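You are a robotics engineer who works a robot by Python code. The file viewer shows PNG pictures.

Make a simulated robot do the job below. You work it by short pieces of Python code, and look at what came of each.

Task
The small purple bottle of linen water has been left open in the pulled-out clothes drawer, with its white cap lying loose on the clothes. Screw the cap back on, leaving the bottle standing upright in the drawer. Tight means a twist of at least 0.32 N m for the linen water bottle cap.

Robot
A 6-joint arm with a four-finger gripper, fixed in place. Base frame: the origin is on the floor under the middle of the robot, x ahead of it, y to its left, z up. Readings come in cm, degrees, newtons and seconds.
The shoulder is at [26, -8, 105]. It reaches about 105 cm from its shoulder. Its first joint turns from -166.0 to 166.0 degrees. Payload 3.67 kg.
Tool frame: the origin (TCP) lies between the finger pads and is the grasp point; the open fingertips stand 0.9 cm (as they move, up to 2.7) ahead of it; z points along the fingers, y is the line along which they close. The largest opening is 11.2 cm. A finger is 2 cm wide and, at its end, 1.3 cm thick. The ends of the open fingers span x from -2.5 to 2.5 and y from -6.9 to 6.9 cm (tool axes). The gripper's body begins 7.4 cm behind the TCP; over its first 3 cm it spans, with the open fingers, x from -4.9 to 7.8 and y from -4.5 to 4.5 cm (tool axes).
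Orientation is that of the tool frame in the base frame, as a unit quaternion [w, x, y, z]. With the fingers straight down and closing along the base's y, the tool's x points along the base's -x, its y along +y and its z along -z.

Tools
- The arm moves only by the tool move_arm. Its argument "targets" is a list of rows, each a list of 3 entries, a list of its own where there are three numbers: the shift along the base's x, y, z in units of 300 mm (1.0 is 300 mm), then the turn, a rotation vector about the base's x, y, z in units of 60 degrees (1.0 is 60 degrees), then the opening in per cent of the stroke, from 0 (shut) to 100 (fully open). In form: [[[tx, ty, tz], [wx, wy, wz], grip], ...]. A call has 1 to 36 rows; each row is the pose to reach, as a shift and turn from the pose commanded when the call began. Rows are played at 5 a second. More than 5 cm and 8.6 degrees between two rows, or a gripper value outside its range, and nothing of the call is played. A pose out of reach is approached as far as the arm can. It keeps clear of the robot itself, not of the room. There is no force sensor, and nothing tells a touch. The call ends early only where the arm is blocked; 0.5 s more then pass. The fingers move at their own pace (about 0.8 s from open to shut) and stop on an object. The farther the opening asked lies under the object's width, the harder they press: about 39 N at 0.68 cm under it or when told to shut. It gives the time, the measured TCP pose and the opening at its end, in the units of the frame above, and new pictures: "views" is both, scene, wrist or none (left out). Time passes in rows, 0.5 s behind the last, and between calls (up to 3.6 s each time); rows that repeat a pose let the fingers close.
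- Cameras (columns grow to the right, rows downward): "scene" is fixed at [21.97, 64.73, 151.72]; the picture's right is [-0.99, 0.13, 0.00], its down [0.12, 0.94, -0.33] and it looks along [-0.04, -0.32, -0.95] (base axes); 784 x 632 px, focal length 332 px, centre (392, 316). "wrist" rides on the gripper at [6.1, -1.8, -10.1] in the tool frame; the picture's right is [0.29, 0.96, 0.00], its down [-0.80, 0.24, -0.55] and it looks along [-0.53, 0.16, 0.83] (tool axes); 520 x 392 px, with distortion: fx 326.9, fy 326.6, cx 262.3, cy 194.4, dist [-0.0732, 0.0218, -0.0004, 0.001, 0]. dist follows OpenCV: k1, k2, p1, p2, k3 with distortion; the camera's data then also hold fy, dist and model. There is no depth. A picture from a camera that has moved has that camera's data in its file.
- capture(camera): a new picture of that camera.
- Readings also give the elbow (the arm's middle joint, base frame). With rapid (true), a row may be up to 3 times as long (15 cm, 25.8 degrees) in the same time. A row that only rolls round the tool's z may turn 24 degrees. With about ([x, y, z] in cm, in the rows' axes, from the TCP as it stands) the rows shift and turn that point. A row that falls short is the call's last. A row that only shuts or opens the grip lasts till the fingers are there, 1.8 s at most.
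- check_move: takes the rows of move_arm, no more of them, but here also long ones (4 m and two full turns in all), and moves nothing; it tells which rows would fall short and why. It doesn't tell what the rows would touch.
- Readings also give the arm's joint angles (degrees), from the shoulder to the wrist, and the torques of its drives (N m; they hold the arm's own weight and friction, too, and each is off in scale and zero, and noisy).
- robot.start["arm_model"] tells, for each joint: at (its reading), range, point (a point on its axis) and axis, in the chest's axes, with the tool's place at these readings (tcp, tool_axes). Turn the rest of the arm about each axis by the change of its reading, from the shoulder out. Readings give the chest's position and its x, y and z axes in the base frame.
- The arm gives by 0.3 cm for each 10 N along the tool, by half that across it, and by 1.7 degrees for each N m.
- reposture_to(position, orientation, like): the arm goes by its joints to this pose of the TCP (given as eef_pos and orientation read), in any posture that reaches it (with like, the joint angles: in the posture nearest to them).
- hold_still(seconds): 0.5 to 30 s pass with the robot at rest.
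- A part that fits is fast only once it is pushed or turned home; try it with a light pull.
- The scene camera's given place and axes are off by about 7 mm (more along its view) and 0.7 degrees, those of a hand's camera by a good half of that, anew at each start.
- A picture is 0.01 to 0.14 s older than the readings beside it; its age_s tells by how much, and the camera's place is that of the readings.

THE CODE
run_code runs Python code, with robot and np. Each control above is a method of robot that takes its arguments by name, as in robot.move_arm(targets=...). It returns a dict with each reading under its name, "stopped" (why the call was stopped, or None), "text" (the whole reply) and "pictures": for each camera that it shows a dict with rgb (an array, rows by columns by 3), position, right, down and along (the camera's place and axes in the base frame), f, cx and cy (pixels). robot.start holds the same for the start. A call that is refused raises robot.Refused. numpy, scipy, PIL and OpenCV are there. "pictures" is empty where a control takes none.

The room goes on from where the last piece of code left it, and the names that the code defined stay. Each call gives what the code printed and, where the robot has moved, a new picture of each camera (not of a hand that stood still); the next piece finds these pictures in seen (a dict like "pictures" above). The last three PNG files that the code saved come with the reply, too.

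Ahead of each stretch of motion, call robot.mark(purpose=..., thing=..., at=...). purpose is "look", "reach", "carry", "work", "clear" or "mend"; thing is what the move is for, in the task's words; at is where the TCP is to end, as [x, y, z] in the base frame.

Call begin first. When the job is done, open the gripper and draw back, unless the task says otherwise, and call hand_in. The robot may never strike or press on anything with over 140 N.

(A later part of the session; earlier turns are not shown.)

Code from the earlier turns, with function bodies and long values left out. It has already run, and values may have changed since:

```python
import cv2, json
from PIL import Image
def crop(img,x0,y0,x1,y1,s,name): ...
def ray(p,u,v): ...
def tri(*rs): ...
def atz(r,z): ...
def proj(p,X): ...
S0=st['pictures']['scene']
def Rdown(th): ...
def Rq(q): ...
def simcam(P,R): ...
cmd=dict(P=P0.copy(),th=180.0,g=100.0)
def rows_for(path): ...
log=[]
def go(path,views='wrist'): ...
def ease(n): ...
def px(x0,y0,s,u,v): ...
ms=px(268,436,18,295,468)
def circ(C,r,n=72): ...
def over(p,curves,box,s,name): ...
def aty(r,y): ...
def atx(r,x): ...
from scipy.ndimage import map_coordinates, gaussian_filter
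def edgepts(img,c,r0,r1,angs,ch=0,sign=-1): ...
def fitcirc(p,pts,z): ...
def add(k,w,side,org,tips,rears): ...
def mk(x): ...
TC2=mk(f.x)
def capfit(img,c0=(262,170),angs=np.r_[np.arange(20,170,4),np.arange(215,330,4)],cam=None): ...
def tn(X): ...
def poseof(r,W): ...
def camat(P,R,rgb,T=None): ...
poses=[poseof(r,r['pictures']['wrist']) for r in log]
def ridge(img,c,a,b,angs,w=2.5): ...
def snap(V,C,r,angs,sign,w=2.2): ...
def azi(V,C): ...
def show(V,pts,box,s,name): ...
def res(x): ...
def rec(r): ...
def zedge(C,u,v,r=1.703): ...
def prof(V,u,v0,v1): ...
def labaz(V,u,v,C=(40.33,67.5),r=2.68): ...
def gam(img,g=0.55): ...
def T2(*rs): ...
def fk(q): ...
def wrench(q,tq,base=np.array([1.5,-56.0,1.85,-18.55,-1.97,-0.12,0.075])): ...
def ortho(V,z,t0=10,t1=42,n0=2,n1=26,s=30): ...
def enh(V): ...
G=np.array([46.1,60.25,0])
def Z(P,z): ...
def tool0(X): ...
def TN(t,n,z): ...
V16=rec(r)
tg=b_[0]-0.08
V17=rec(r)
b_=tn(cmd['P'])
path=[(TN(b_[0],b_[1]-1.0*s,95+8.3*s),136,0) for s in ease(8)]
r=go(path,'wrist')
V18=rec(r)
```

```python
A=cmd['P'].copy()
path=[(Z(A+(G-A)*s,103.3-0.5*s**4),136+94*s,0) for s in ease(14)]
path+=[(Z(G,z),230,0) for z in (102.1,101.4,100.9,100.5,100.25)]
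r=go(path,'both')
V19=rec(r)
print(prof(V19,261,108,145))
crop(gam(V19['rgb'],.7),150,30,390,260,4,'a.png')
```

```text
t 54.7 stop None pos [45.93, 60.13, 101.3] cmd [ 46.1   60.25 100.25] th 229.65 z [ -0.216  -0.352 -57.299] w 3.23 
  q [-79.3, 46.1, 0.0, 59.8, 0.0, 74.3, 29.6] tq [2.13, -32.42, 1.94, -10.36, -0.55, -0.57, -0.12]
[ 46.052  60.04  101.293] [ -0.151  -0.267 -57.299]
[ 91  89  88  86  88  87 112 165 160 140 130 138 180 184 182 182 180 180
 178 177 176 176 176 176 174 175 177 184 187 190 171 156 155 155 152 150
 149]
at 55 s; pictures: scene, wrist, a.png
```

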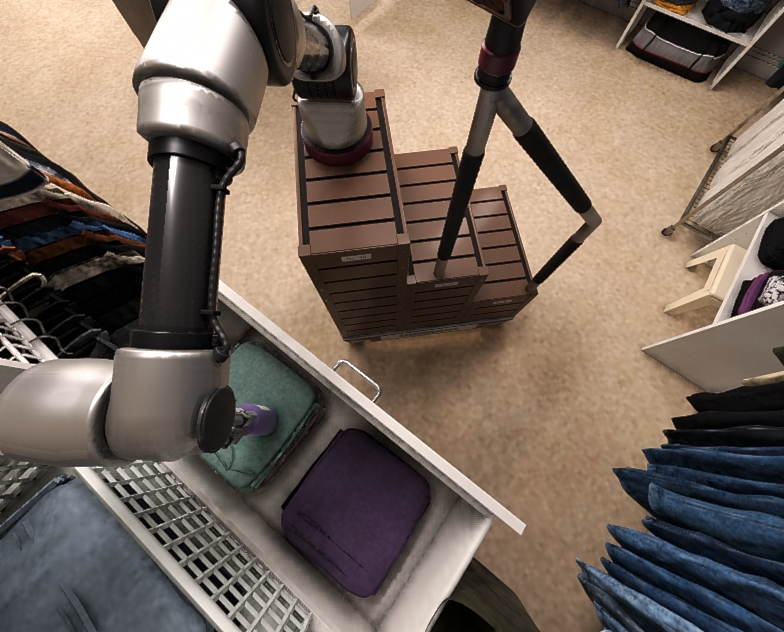

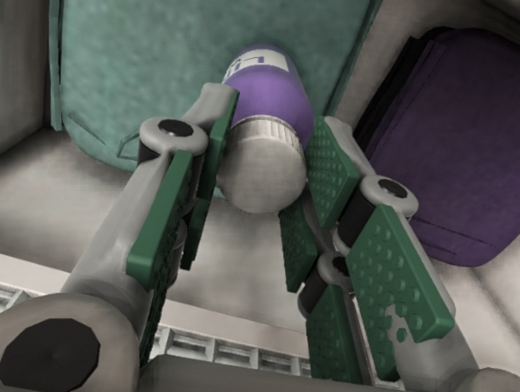

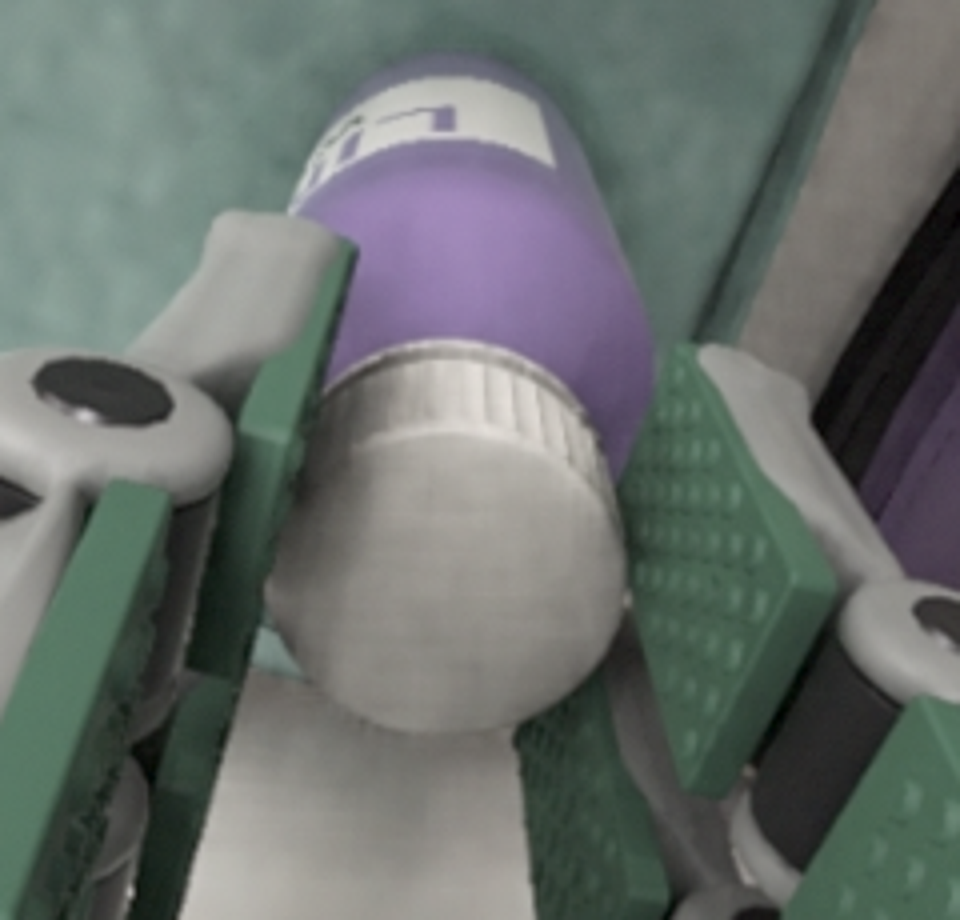

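```python
robot.mark(purpose="work",thing="white cap",at=[46.0,60.1,101.3])
path=[(Z(G,z),th,0) for z,th in ((100.05,229),(99.85,226),(99.85,221),(99.85,215.5),(99.85,210.5),(99.85,207),(99.85,205))]
r=go(path,'wrist')
V20=rec(r)
print(prof(V20,261,108,145))
crop(gam(V19['rgb'],.7),210,35,320,145,8,'a.png')
crop(gam(V20['rgb'],.7),210,35,320,145,8,'b.png')
```

```text
t 56.7 stop None pos [45.89, 60.14, 101.1] cmd [46.1  60.25 99.85] th 205.29 z [  0.062   0.249 -57.299] w 3.23 
  q [-79.4, 45.8, 0.0, 60.6, -0.1, 73.3, 54.0] tq [0.6, -28.39, 2.34, -6.23, 0.5, -0.19, 0.22]
[ 45.988  60.042 101.11 ] [  0.127   0.273 -57.299]
[ 59  58  56  54  51  48  61 100 111  81  72  76  99 117 120 119 118 118
 116 117 117 117 119 121 120 121 122 125 131 134 127 112 107 103  98  96
  95]
at 57 s; pictures: scene, wrist, a.png, b.png
```

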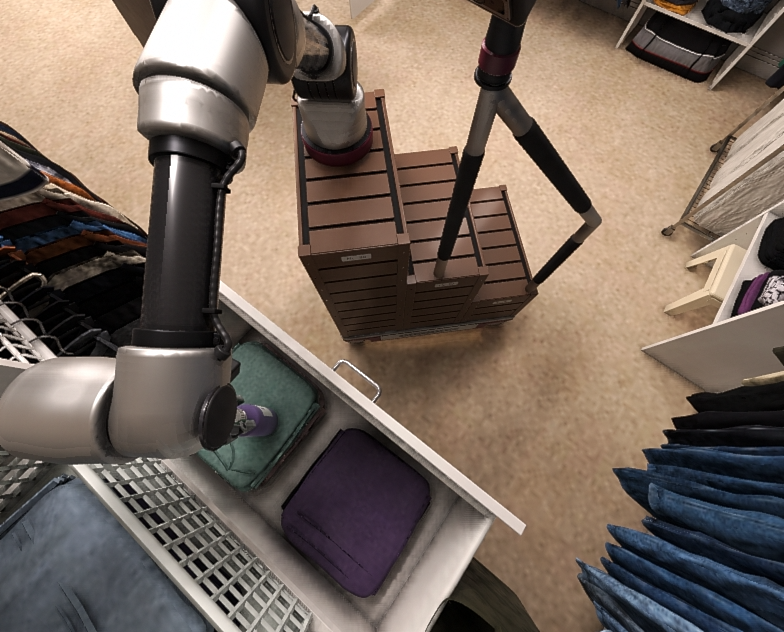

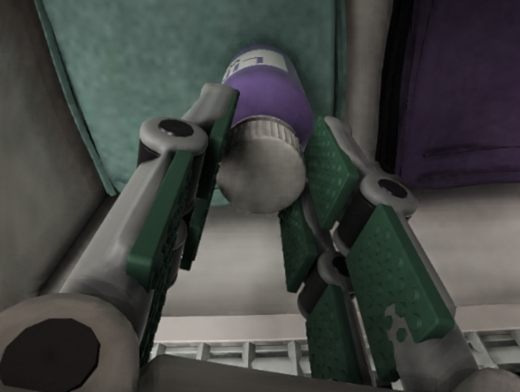

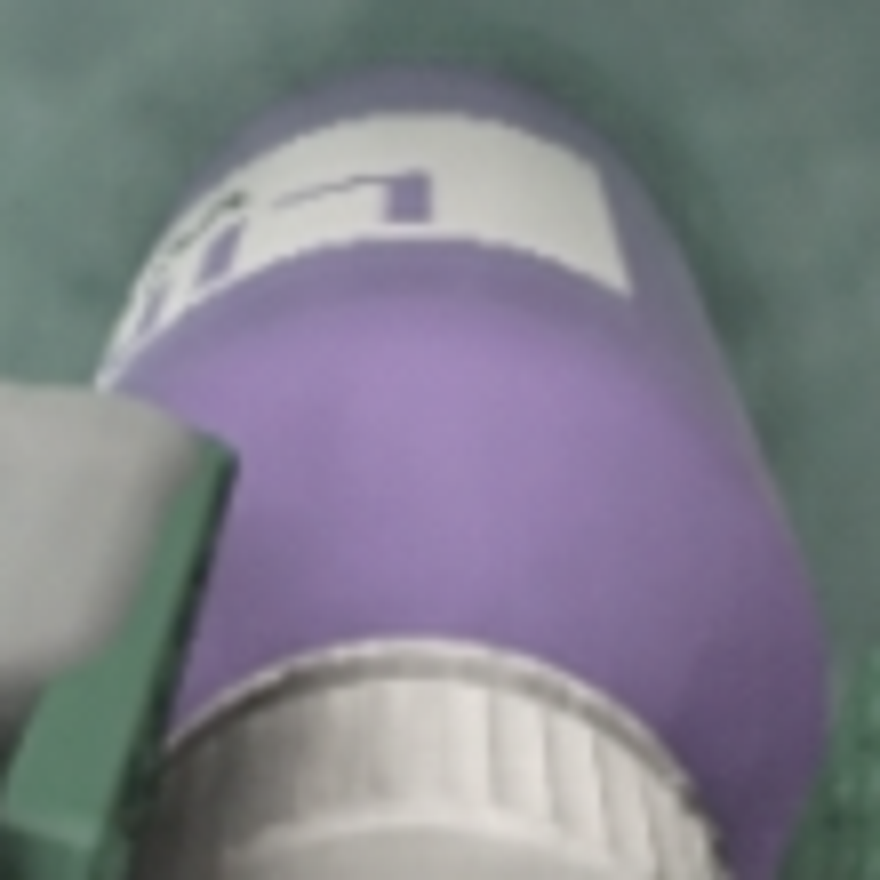

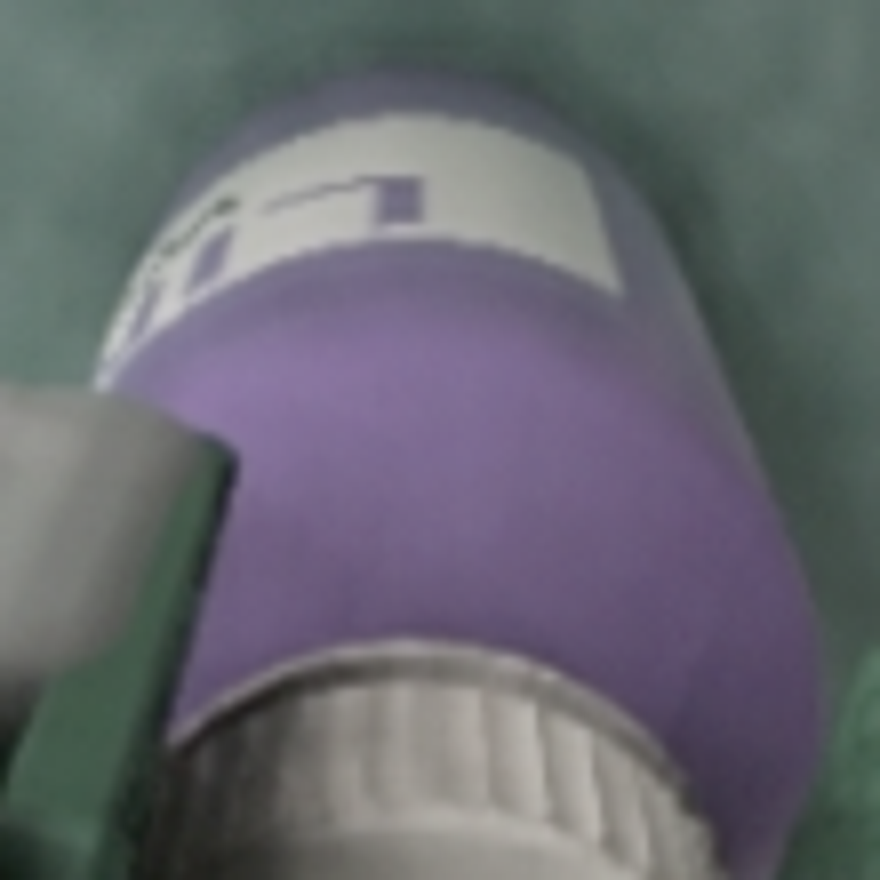

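```python
def avg(n):
    T=[robot.hold_still(seconds=0.5) for i in range(n)]
    A=np.array([h['joint torques'] for h in T]); print(A[:,6],'mean',A.mean(0),T[-1]['eef_pos'],T[-1]['time_s']); return A
A20=avg(4)
base2=np.array([1.6,-50.4,1.9,-18.0,-2.0,-0.1,0.06])
print(wrench(log[-1]['joint angles'],A20.mean(0),base2))
def labshift(Va,Vb):
    # label bearing in the tool frame
    out=[]
    for V in (Va,Vb):
        T=dict(TC2,rgb=V['rgb'])
        g=V['rgb'][:,:,1].astype(np.float32)
        # silhouette-centred unwrapping of the label band
        az=np.radians(np.arange(-80,50,.25));zz=np.arange(7.6,11.2,.1)
        X=np.stack([2.62*np.cos(az)[None]+0*zz[:,None]-0.05,2.62*np.sin(az)[None]+0*zz[:,None],zz[:,None]+0*az[None]],2)
        uv=proj(T,X.reshape(-1,3)).reshape(len(zz),len(az),2).astype(np.float32)
        out.append(cv2.remap(g,uv[...,0],uv[...,1],cv2.INTER_CUBIC))
    return out
def labpos(V):
    u=labshift(V,V)[0];az=np.arange(-80,50,.25)
    p=u[3:18].mean(0);d=np.gradient(gaussian_filter(p,3))
    q=u[6:22].mean(0);q=gaussian_filter(q,4)-gaussian_filter(q,40)
    i=np.argmin(d[200:])+200
    return 'edge',az[i],'L',az[np.argmin(q[100:i-60])+100]
print([labpos(V) for V in (V17,V18,V19,V20)])
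Image.fromarray(np.clip(np.vstack([labshift(V,V)[0] for V in (V18,V19,V20)])*1.2,0,255).astype(np.uint8)).resize((1040,432)).save('a.png')
```

```text
[0.05 0.04 0.1  0.2 ] mean [  0.63  -27.847   1.592  -6.468   0.558  -0.158   0.098] [45.86, 60.15, 101.1] 58.7
('F(t,n,z)', array([  2.2,   1.1, -31.5]), 'M(t,n,z)', array([ 0.46, -0.03, -0.04]))
[('edge', np.float64(17.0), 'L', np.float64(-17.0)), ('edge', np.float64(17.0), 'L', np.float64(-17.25)), ('edge', np.float64(-21.0), 'L', np.float64(-47.5)), ('edge', np.float64(-22.5), 'L', np.float64(-49.25))]
at 59 s; pictures: scene, wrist, a.png
```

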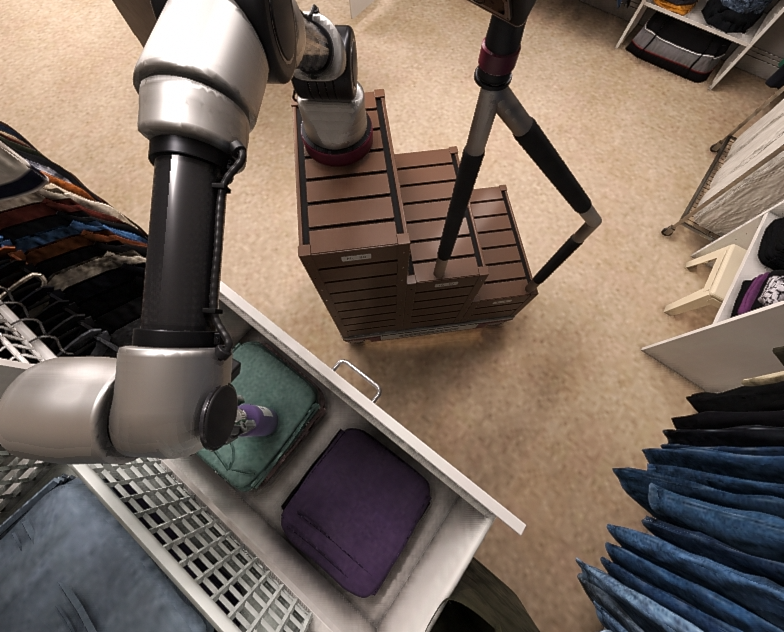

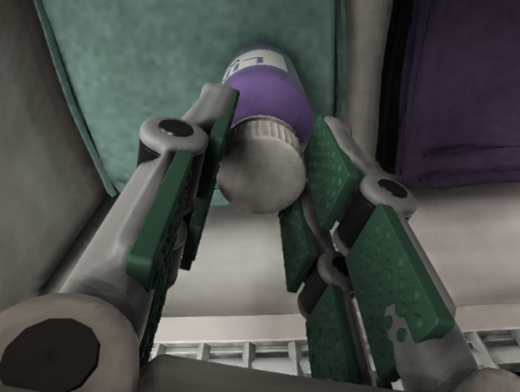

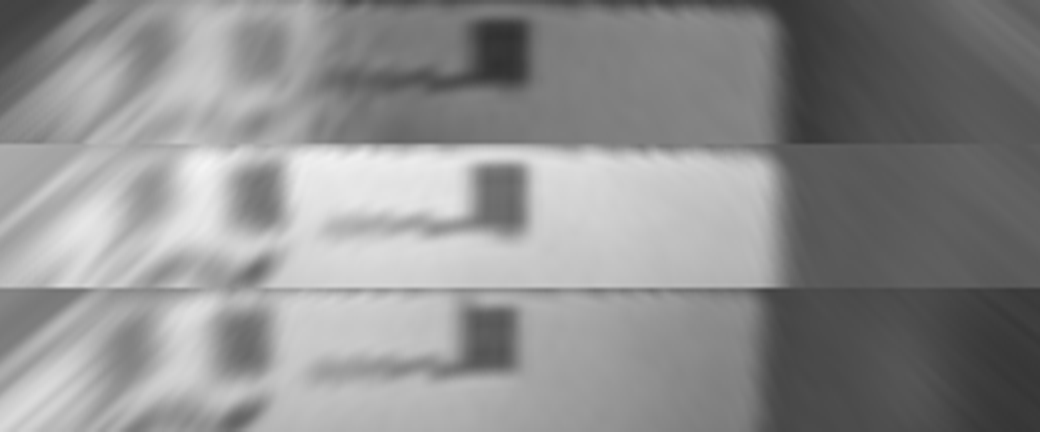

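```python
robot.mark(purpose="work",thing="white cap",at=[46.0,60.1,101.0])
path=[(Z(G,z),th,0) for z,th in ((99.5,205),(99.15,204.5),(98.95,202),(98.95,197),(98.95,192),(98.95,188.5),(98.95,186.7),(98.95,185.7),(98.95,185))]
r=go(path,'wrist')
V21=rec(r)
print(prof(V21,261,108,145))
A21=avg(3)
print(wrench(r['joint angles'],A21.mean(0),base2))
Image.fromarray(np.clip(np.vstack([labshift(V,V)[0] for V in (V19,V20,V21)])*1.2,0,255).astype(np.uint8)).resize((1040,432)).save('a.png')
crop(gam(V21['rgb'],.7),210,35,320,145,8,'b.png')
```

```text
t 60.8 stop None pos [45.88, 60.14, 101.05] cmd [46.1  60.25 98.95] th 186.07 z [  0.078   0.692 -57.296] w 3.16 
  q [-79.3, 45.7, 0.0, 60.9, 0.1, 72.7, 73.3] tq [2.36, -9.59, 1.63, 2.11, 1.8, -0.09, 0.5]
[ 45.95   60.089 101.089] [  0.07    0.729 -57.295]
[ 45  44  42  42  40  39  39  54  85  71  46  41  63 110 123 122 121 117
 114 113 116 119 121 121 120 117 112 108 102  90  79  74  68  63  62  62
  62]
[0.33 0.24 0.08] mean [ 2.247 -9.62   1.413  2.94   1.527 -0.113  0.217] [45.89, 60.14, 101.05] 62.3
('F(t,n,z)', array([  1.1,   3.6, -57. ]), 'M(t,n,z)', array([ 0.58, -0.33, -0.16]))
at 62 s; pictures: scene, wrist, a.png, b.png
```

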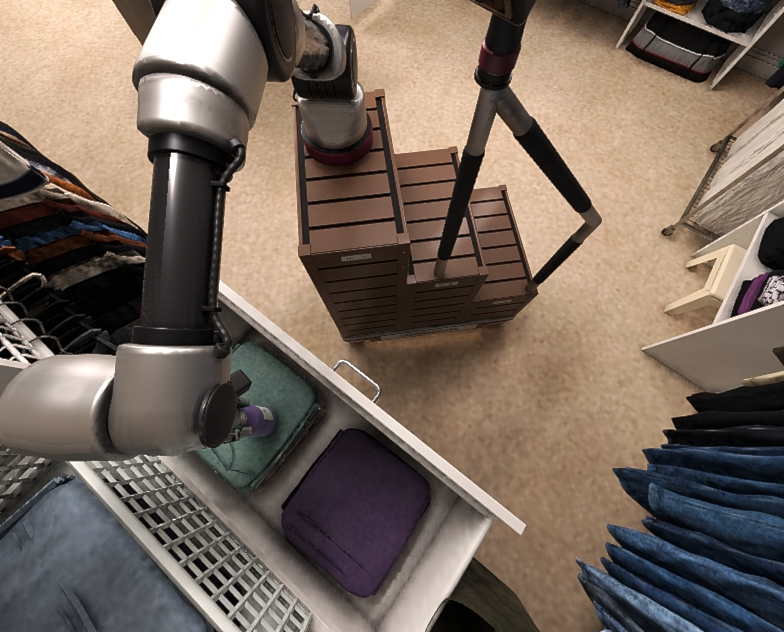

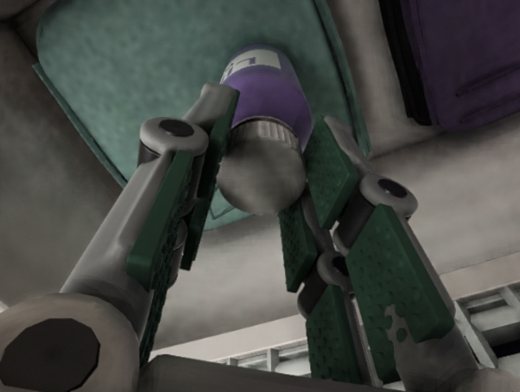

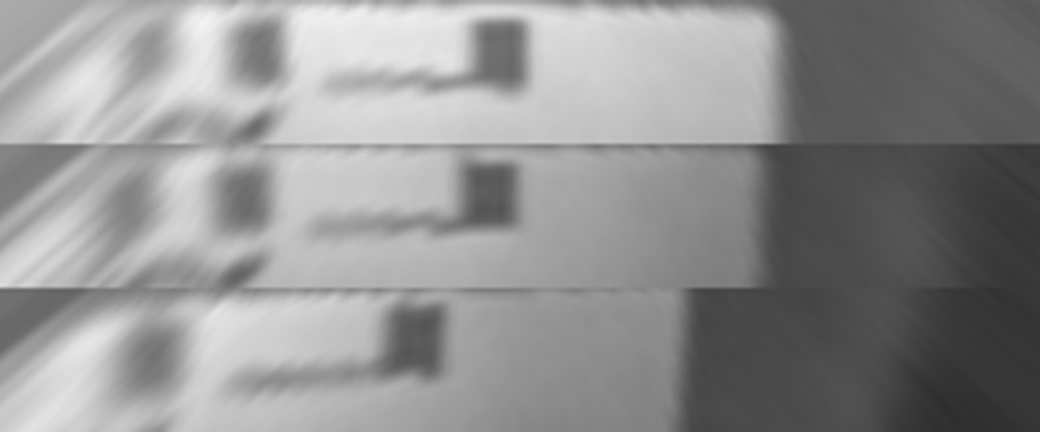

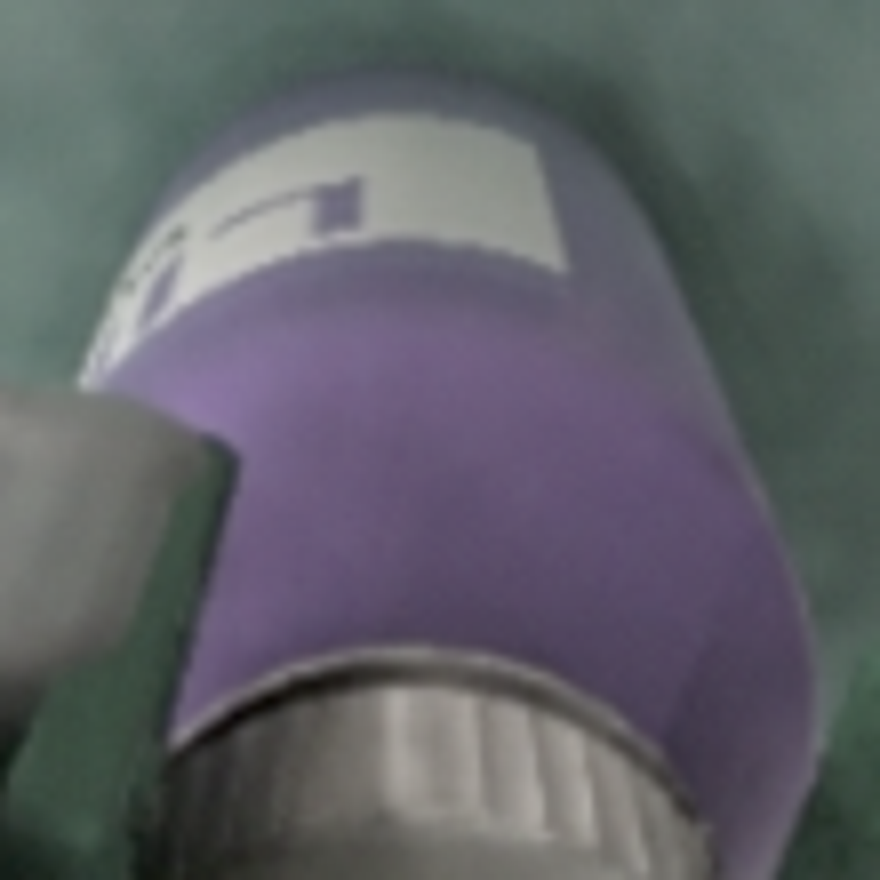

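```python
path=[(Z(G,98.95),th,0) for th in (183.5,181,178.5,176.5,175)]
r=go(path,'wrist')
V22=rec(r)
print(prof(V22,261,108,145))
Image.fromarray(np.clip(np.vstack([labshift(V,V)[0] for V in (V20,V21,V22)])*1.3,0,255).astype(np.uint8)).resize((1040,432)).save('a.png')
def ribs(V):
    T=dict(TC2,rgb=V['rgb']);g=V['rgb'][:,:,1].astype(np.float32)
    az=np.radians(np.arange(-80,50,.25));zz=np.arange(0.3,2.7,.05)
    X=np.stack([1.703*np.cos(az)[None]+0*zz[:,None]-0.05,1.703*np.sin(az)[None]+0*zz[:,None],zz[:,None]+0*az[None]],2)
    uv=proj(T,X.reshape(-1,3)).reshape(len(zz),len(az),2).astype(np.float32)
    u=cv2.remap(g,uv[...,0],uv[...,1],cv2.INTER_CUBIC)
    return np.clip(128+(u-gaussian_filter(u,(0,25)))*7,0,255)
Image.fromarray(np.vstack([ribs(V) for V in (V19,V20,V21,V22)]).astype(np.uint8)).resize((1040,576)).save('b.png')
crop(gam(V22['rgb'],.7),210,35,320,145,8,'c.png')
```

```text
t 63.5 stop None pos [45.87, 60.17, 101.05] cmd [46.1  60.25 98.95] th 175.87 z [  0.254   0.679 -57.295] w 3.16 
  q [-79.3, 45.8, 0.0, 60.8, -0.1, 72.7, 83.4] tq [2.77, -9.16, 2.03, 2.56, 1.82, -0.24, 0.35]
[ 45.888  60.05  101.112] [  0.247   0.684 -57.295]
[39 37 36 34 32 30 30 40 60 45 24 20 39 78 85 83 81 79 78 77 79 81 81 81
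 80 80 77 75 68 62 57 54 49 46 46 46 46]
at 63 s; pictures: scene, wrist, a.png, b.png, c.png
```

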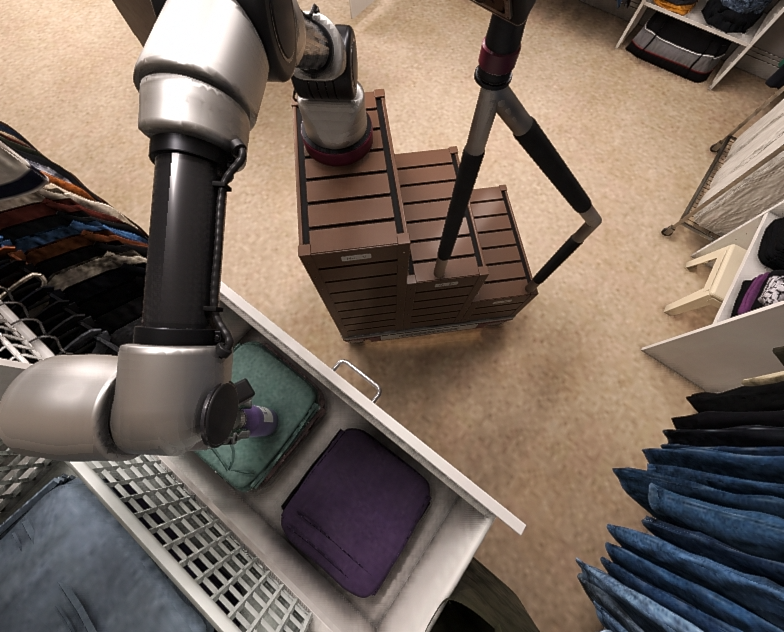

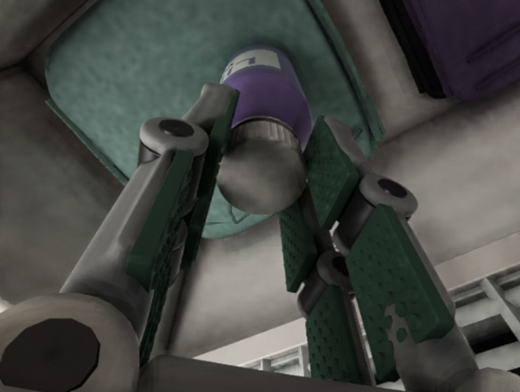

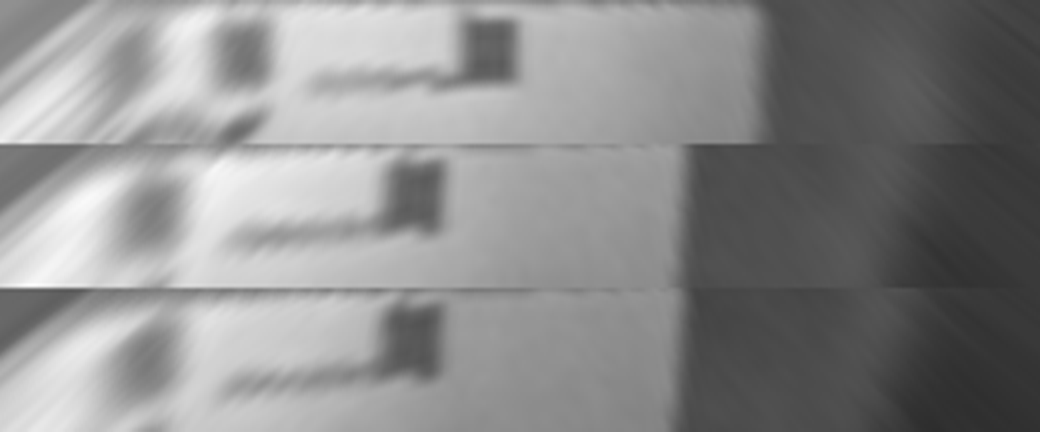

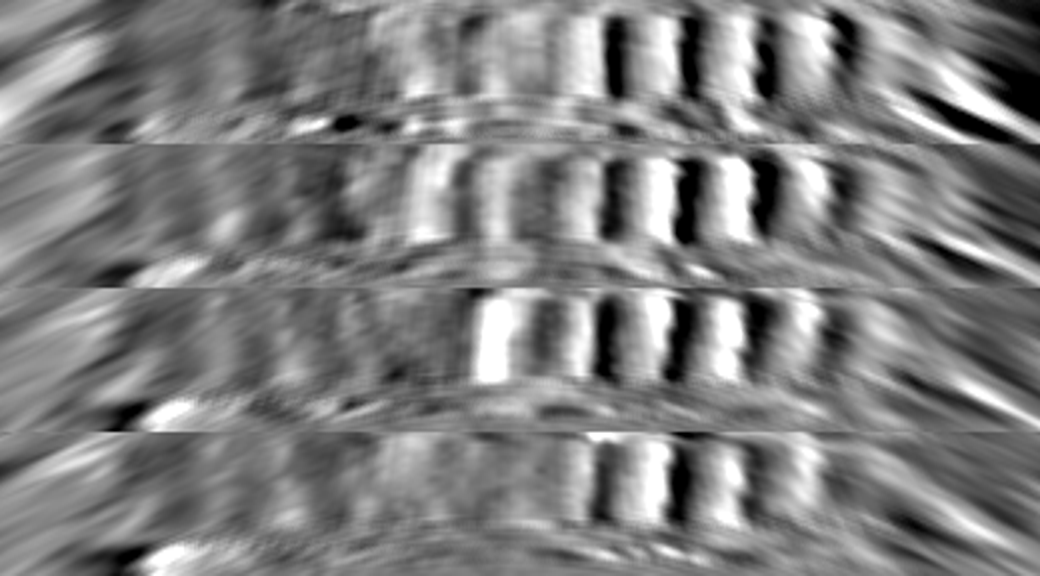

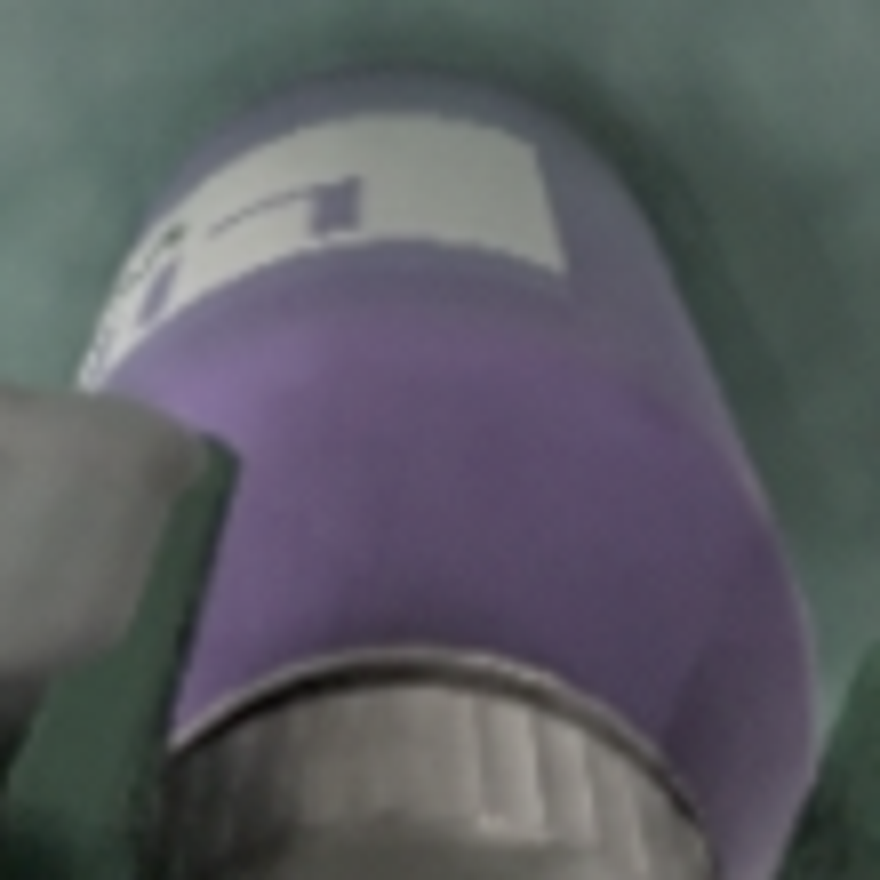

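```python
path=[(Z(G,z),th,0) for z,th in ((98.65,175),(98.42,174),(98.42,171),(98.42,167.5),(98.42,164.5),(98.42,162.3),(98.42,161))]
r=go(path,'wrist')
V23=rec(r)
print(wrench(r['joint angles'],r['joint torques'],base2))
print(prof(V23,261,108,145))
Image.fromarray(np.clip(np.vstack([labshift(V,V)[0] for V in (V20,V22,V23)])*1.3,0,255).astype(np.uint8)).resize((1040,432)).save('a.png')
Image.fromarray(np.vstack([ribs(V) for V in (V20,V21,V22,V23)]).astype(np.uint8)).resize((1040,576)).save('b.png')
crop(gam(V23['rgb'],.7),190,35,340,225,6,'c.png')
```

```text
t 65.1 stop None pos [45.96, 60.11, 101.06] cmd [46.1  60.25 98.42] th 161.94 z [  0.388   0.982 -57.29 ] w 3.16 
  q [-79.4, 45.6, 0.0, 61.3, -0.2, 72.1, 97.5] tq [2.48, -1.64, 1.7, 7.25, 2.45, -0.15, 0.52]
[ 45.982  60.09  101.058] [  0.43    0.953 -57.29 ]
('F(t,n,z)', array([  0.9,   3. , -68.7]), 'M(t,n,z)', array([ 0.3 , -0.21, -0.46]))
[36 34 32 31 30 29 27 27 41 70 45 20 17 33 64 79 79 78 77 77 77 77 77 77
 76 75 76 77 78 81 84 79 67 54 48 48 50]
at 65 s; pictures: scene, wrist, a.png, b.png, c.png
```

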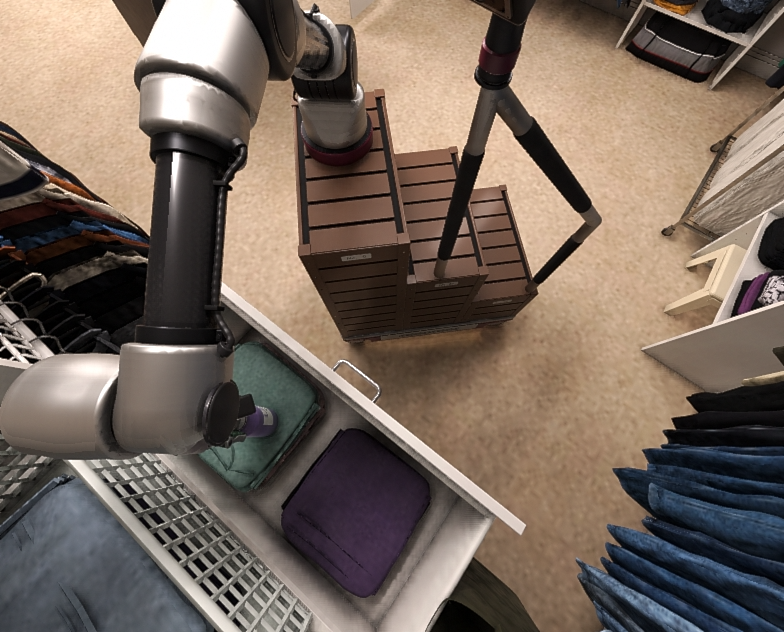

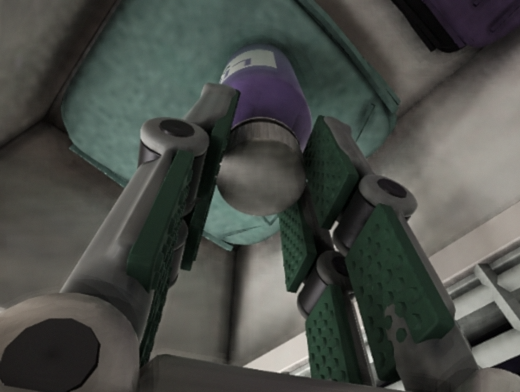

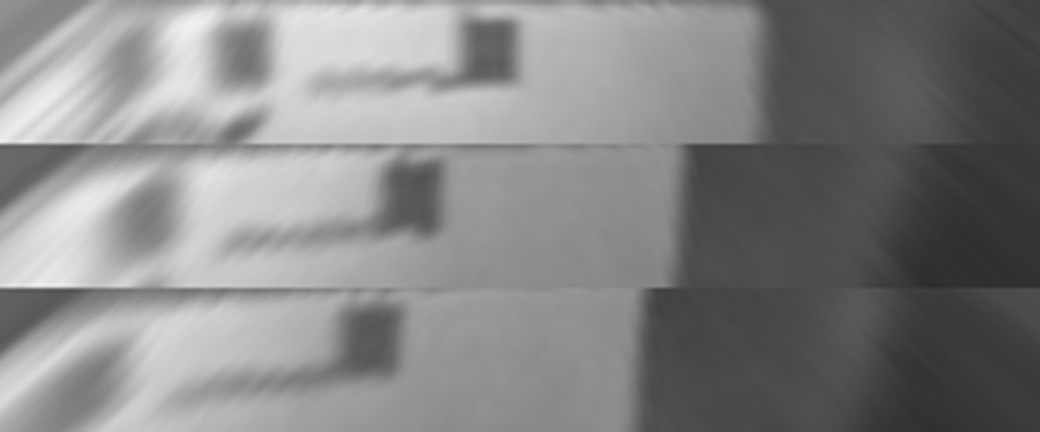

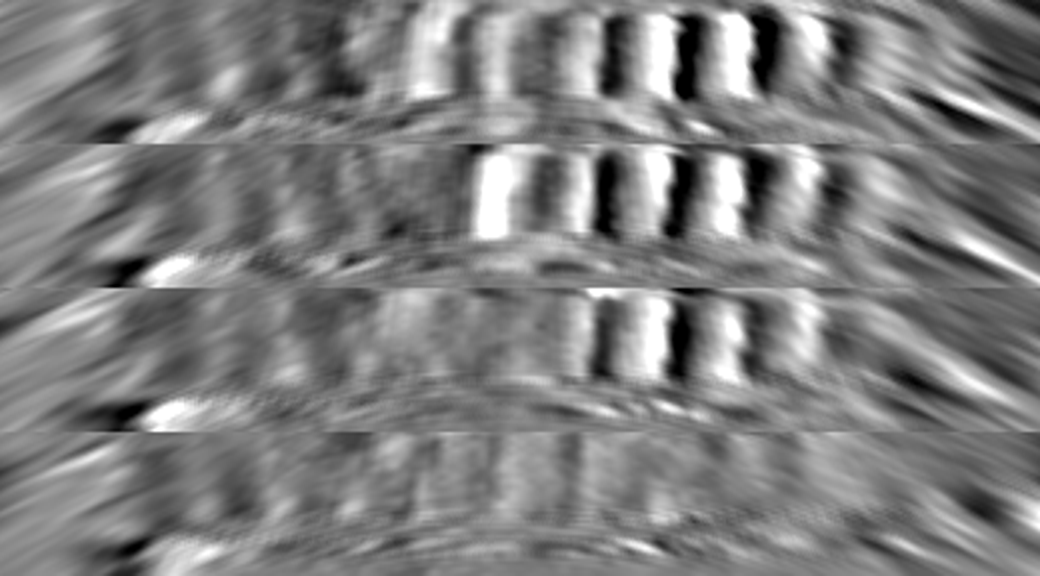

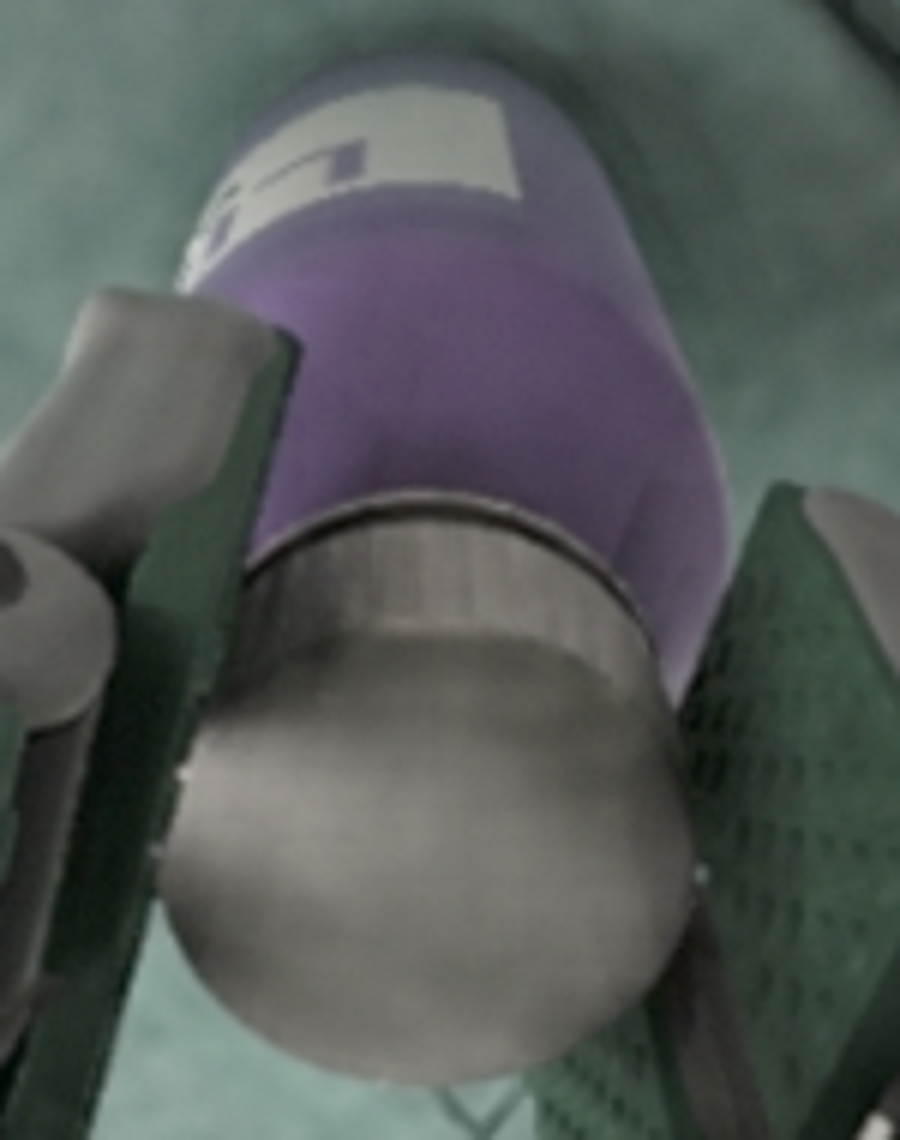

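```python
H=TN(27.7,13.85,0)
robot.mark(purpose="carry",thing="linen water bottle",at=[float(H[0]-.15),float(H[1]-.2),93.5])
path=[(Z(G,z),161,0) for z in (99.2,100.2,101.2,102.2,102.9)]
path+=[(Z(G+(H-G)*s,103.3-0.9*s**6),161+52*s,0) for s in ease(11)]
r=go(path,'wrist')
V24=rec(r)
print(prof(V24,261,108,145))
P24,R24=poses[-1]
over(dict(V24,rgb=gam(V24['rgb'],.6)),[np.array([TN(t,n,z) for n in np.arange(4,23)]) for t,z in((24.95,85),(30.4,83),(30.15,78.5))]+[circ(P24+R24@[-.05,0,15.1],2.55)],(170,0,360,190),5,'a.png')
```

```text
t 68.8 stop None pos [40.15, 67.5, 102.6] cmd [ 40.35   67.457 102.4  ] th 212.99 z [ -0.033   0.11  -57.3  ] w 3.16 
  q [-84.6, 58.9, 0.0, 32.6, 0.1, 88.2, 51.6] tq [1.43, -57.65, 1.91, -18.6, -2.25, -0.11, 0.13]
[ 40.181  67.359 102.588] [ -0.061   0.131 -57.3  ]
[ 69  67  65  64  62  60  57  55  81 128 100  66  61  73 109 131 129 127
 127 125 125 124 126 129 130 131 132 130 130 134 143 150 147 128 116 114
 113]
at 69 s; pictures: scene, wrist, a.png
```

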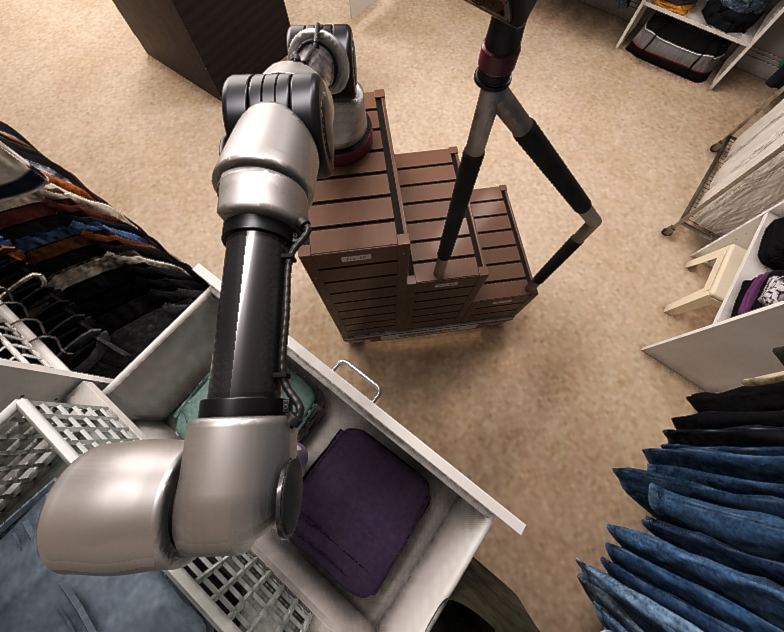

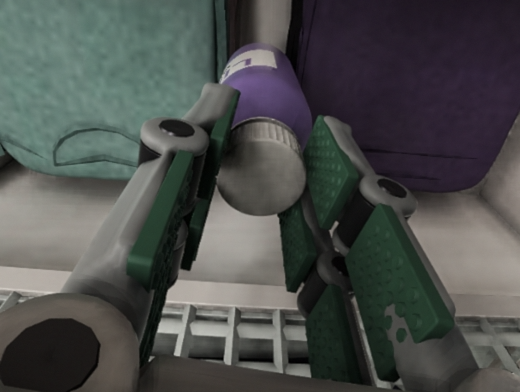

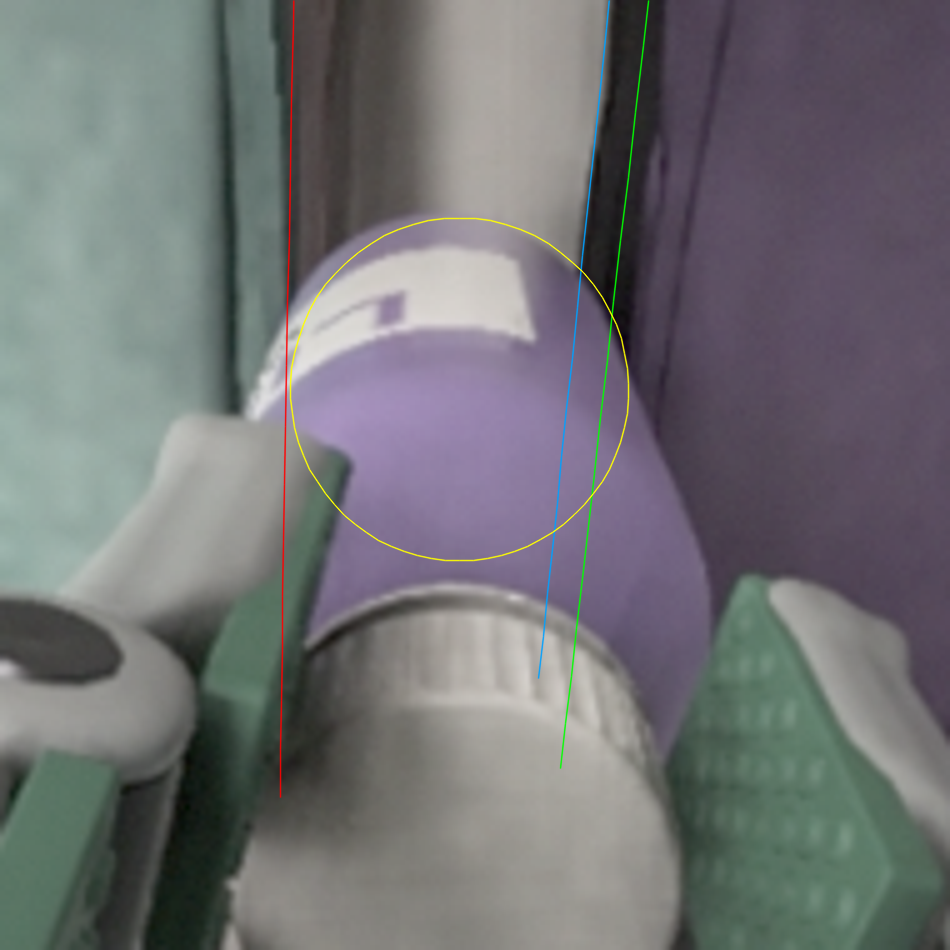

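```python
H=TN(27.85,13.9,0)
robot.mark(purpose="carry",thing="linen water bottle",at=[float(H[0]-.15),float(H[1]-.15),93.5])
ok=True
for zs in ((101.9,101.2,100.5,99.9),(99.1,98.1,97.2),(96.2,95.1,94.2,93.65,93.3)):
    r=go([(Z(H,z),213,0) for z in zs],'wrist' if zs[-1]<94 else 'none')
    if r['stopped'] or r['eef_pos'][2]-zs[-1]>0.5: ok=False;break
print(ok,wrench(r['joint angles'],r['joint torques']))
if 'wrist' in r['pictures']:
    V25=rec(r);print(prof(V25,261,108,145));crop(gam(V25['rgb'],.6),170,0,360,230,4,'a.png')
```

```text
t 70.1 stop None pos [40.08, 67.45, 100.0] cmd [40.277 67.597 99.9  ] th 212.99 z [ -0.033   0.11  -57.3  ] w 3.16 
  q [-84.7, 58.6, 0.0, 37.1, 0.1, 84.1, 51.7] tq [1.61, -57.92, 0.85, -19.68, -2.28, -0.1, 0.01]
t 71.2 stop None pos [40.14, 67.36, 97.29] cmd [40.277 67.597 97.2  ] th 212.99 z [ -0.033   0.11  -57.3  ] w 3.16 
  q [-84.6, 59.0, 0.0, 40.3, 0.1, 80.4, 51.6] tq [2.01, -58.0, 1.97, -18.69, -2.18, -0.07, 0.09]
t 72.6 stop None pos [40.16, 67.43, 93.54] cmd [40.277 67.597 93.3  ] th 212.99 z [  0.045   0.252 -57.299] w 3.16 
  q [-84.7, 59.8, 0.0, 44.6, 0.0, 75.2, 51.7] tq [1.25, -52.73, 1.99, -17.53, -1.59, 0.04, 0.07]
True ('F(t,n,z)', array([ 3.5,  4.6, -3.1]), 'M(t,n,z)', array([ 1.39, -0.7 ,  0.01]))
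[40.136 67.344 93.53 ] [  0.076   0.28  -57.299]
[ 41  39  38  37  36  35  34  32  47  78  66  45  41  50  76  93  93  93
  94  94  96  97  98 101 103 106 106 106 107 112 123 134 138 126 117 114
 114]
at 73 s; pictures: scene, wrist, a.png
```

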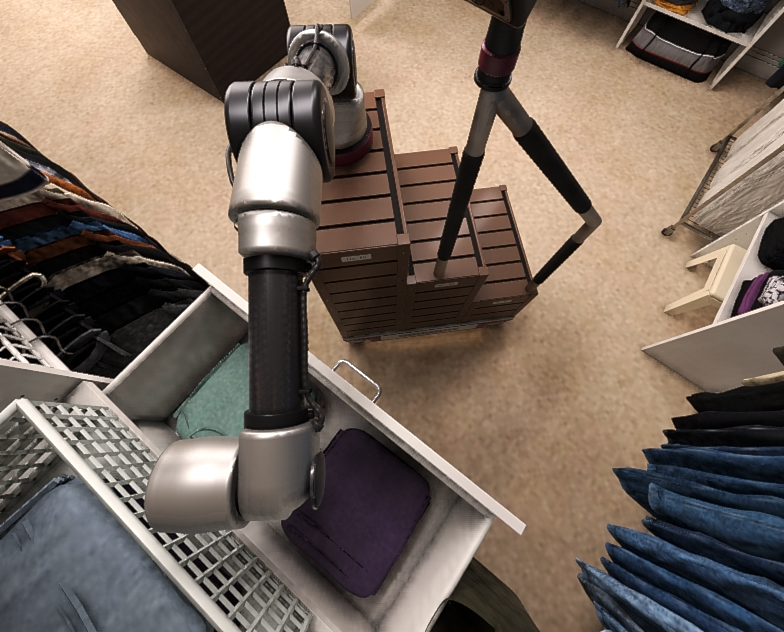

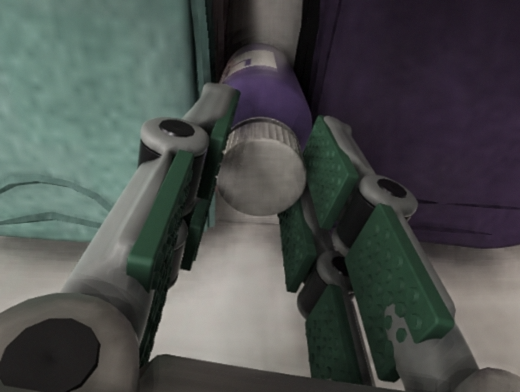

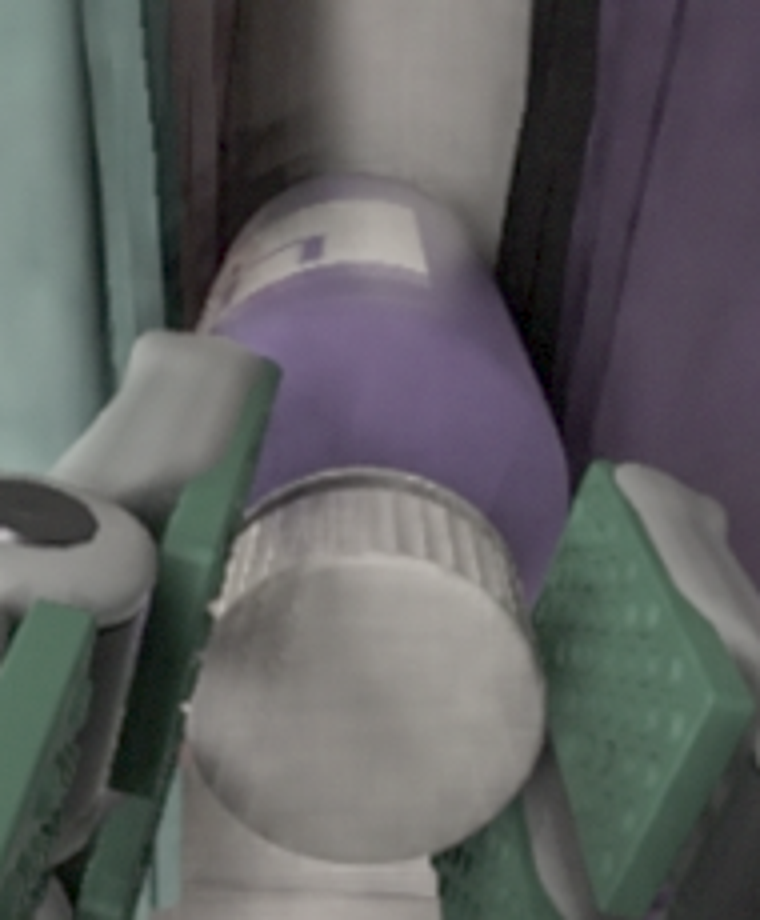

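```python
E=np.array([43.0,52.0,109.0])
robot.mark(purpose="clear",thing="linen water bottle",at=list(map(float,E)))
path=[(Z(H,93.3),213,52),(Z(H,94.2),213,52),(Z(H,95.8),213,54),(Z(H,97.8),213,60)]
for s in ease(8):
    path.append((Z(H+(E-H)*s**1.3,97.8+11.2*(1-(1-s)**1.7)),213,60+40*s))
r=go(path,'both')
V26=rec(r);S26=r['pictures']['scene']
Cs=atz(ray(S0,*ms),93.065)*[1,1,0]
over(dict(S26,rgb=gam(S26['rgb'],.7)),[circ(Cs+[0,0,z],rr) for z,rr in((93.25,1.703),(86.5,2.62),(78.6,2.55))],(260,430,330,490),14,'a.png')
a=S0['rgb'][280:632,100:540].astype(float).mean(2);b=S26['rgb'][280:632,100:540].astype(float).mean(2)
Image.fromarray(np.clip(np.stack([a,b,b],2)*1.5,0,255).astype(np.uint8)).resize((1100,880),Image.BICUBIC).save('b.png')
```

```text
t 75.8 stop None pos [42.88, 51.85, 109.14] cmd [ 43.  52. 109.] th 212.99 z [ -0.207   0.297 -57.299] w 11.14 
  q [-80.6, 29.5, 0.0, 77.2, 0.3, 73.0, 47.6] tq [1.39, -39.78, 2.31, -18.61, -2.08, -0.11, 0.08]
[ 42.931  51.744 109.147] [ -0.199   0.326 -57.299]
at 76 s; pictures: scene, wrist, a.png, b.png
```

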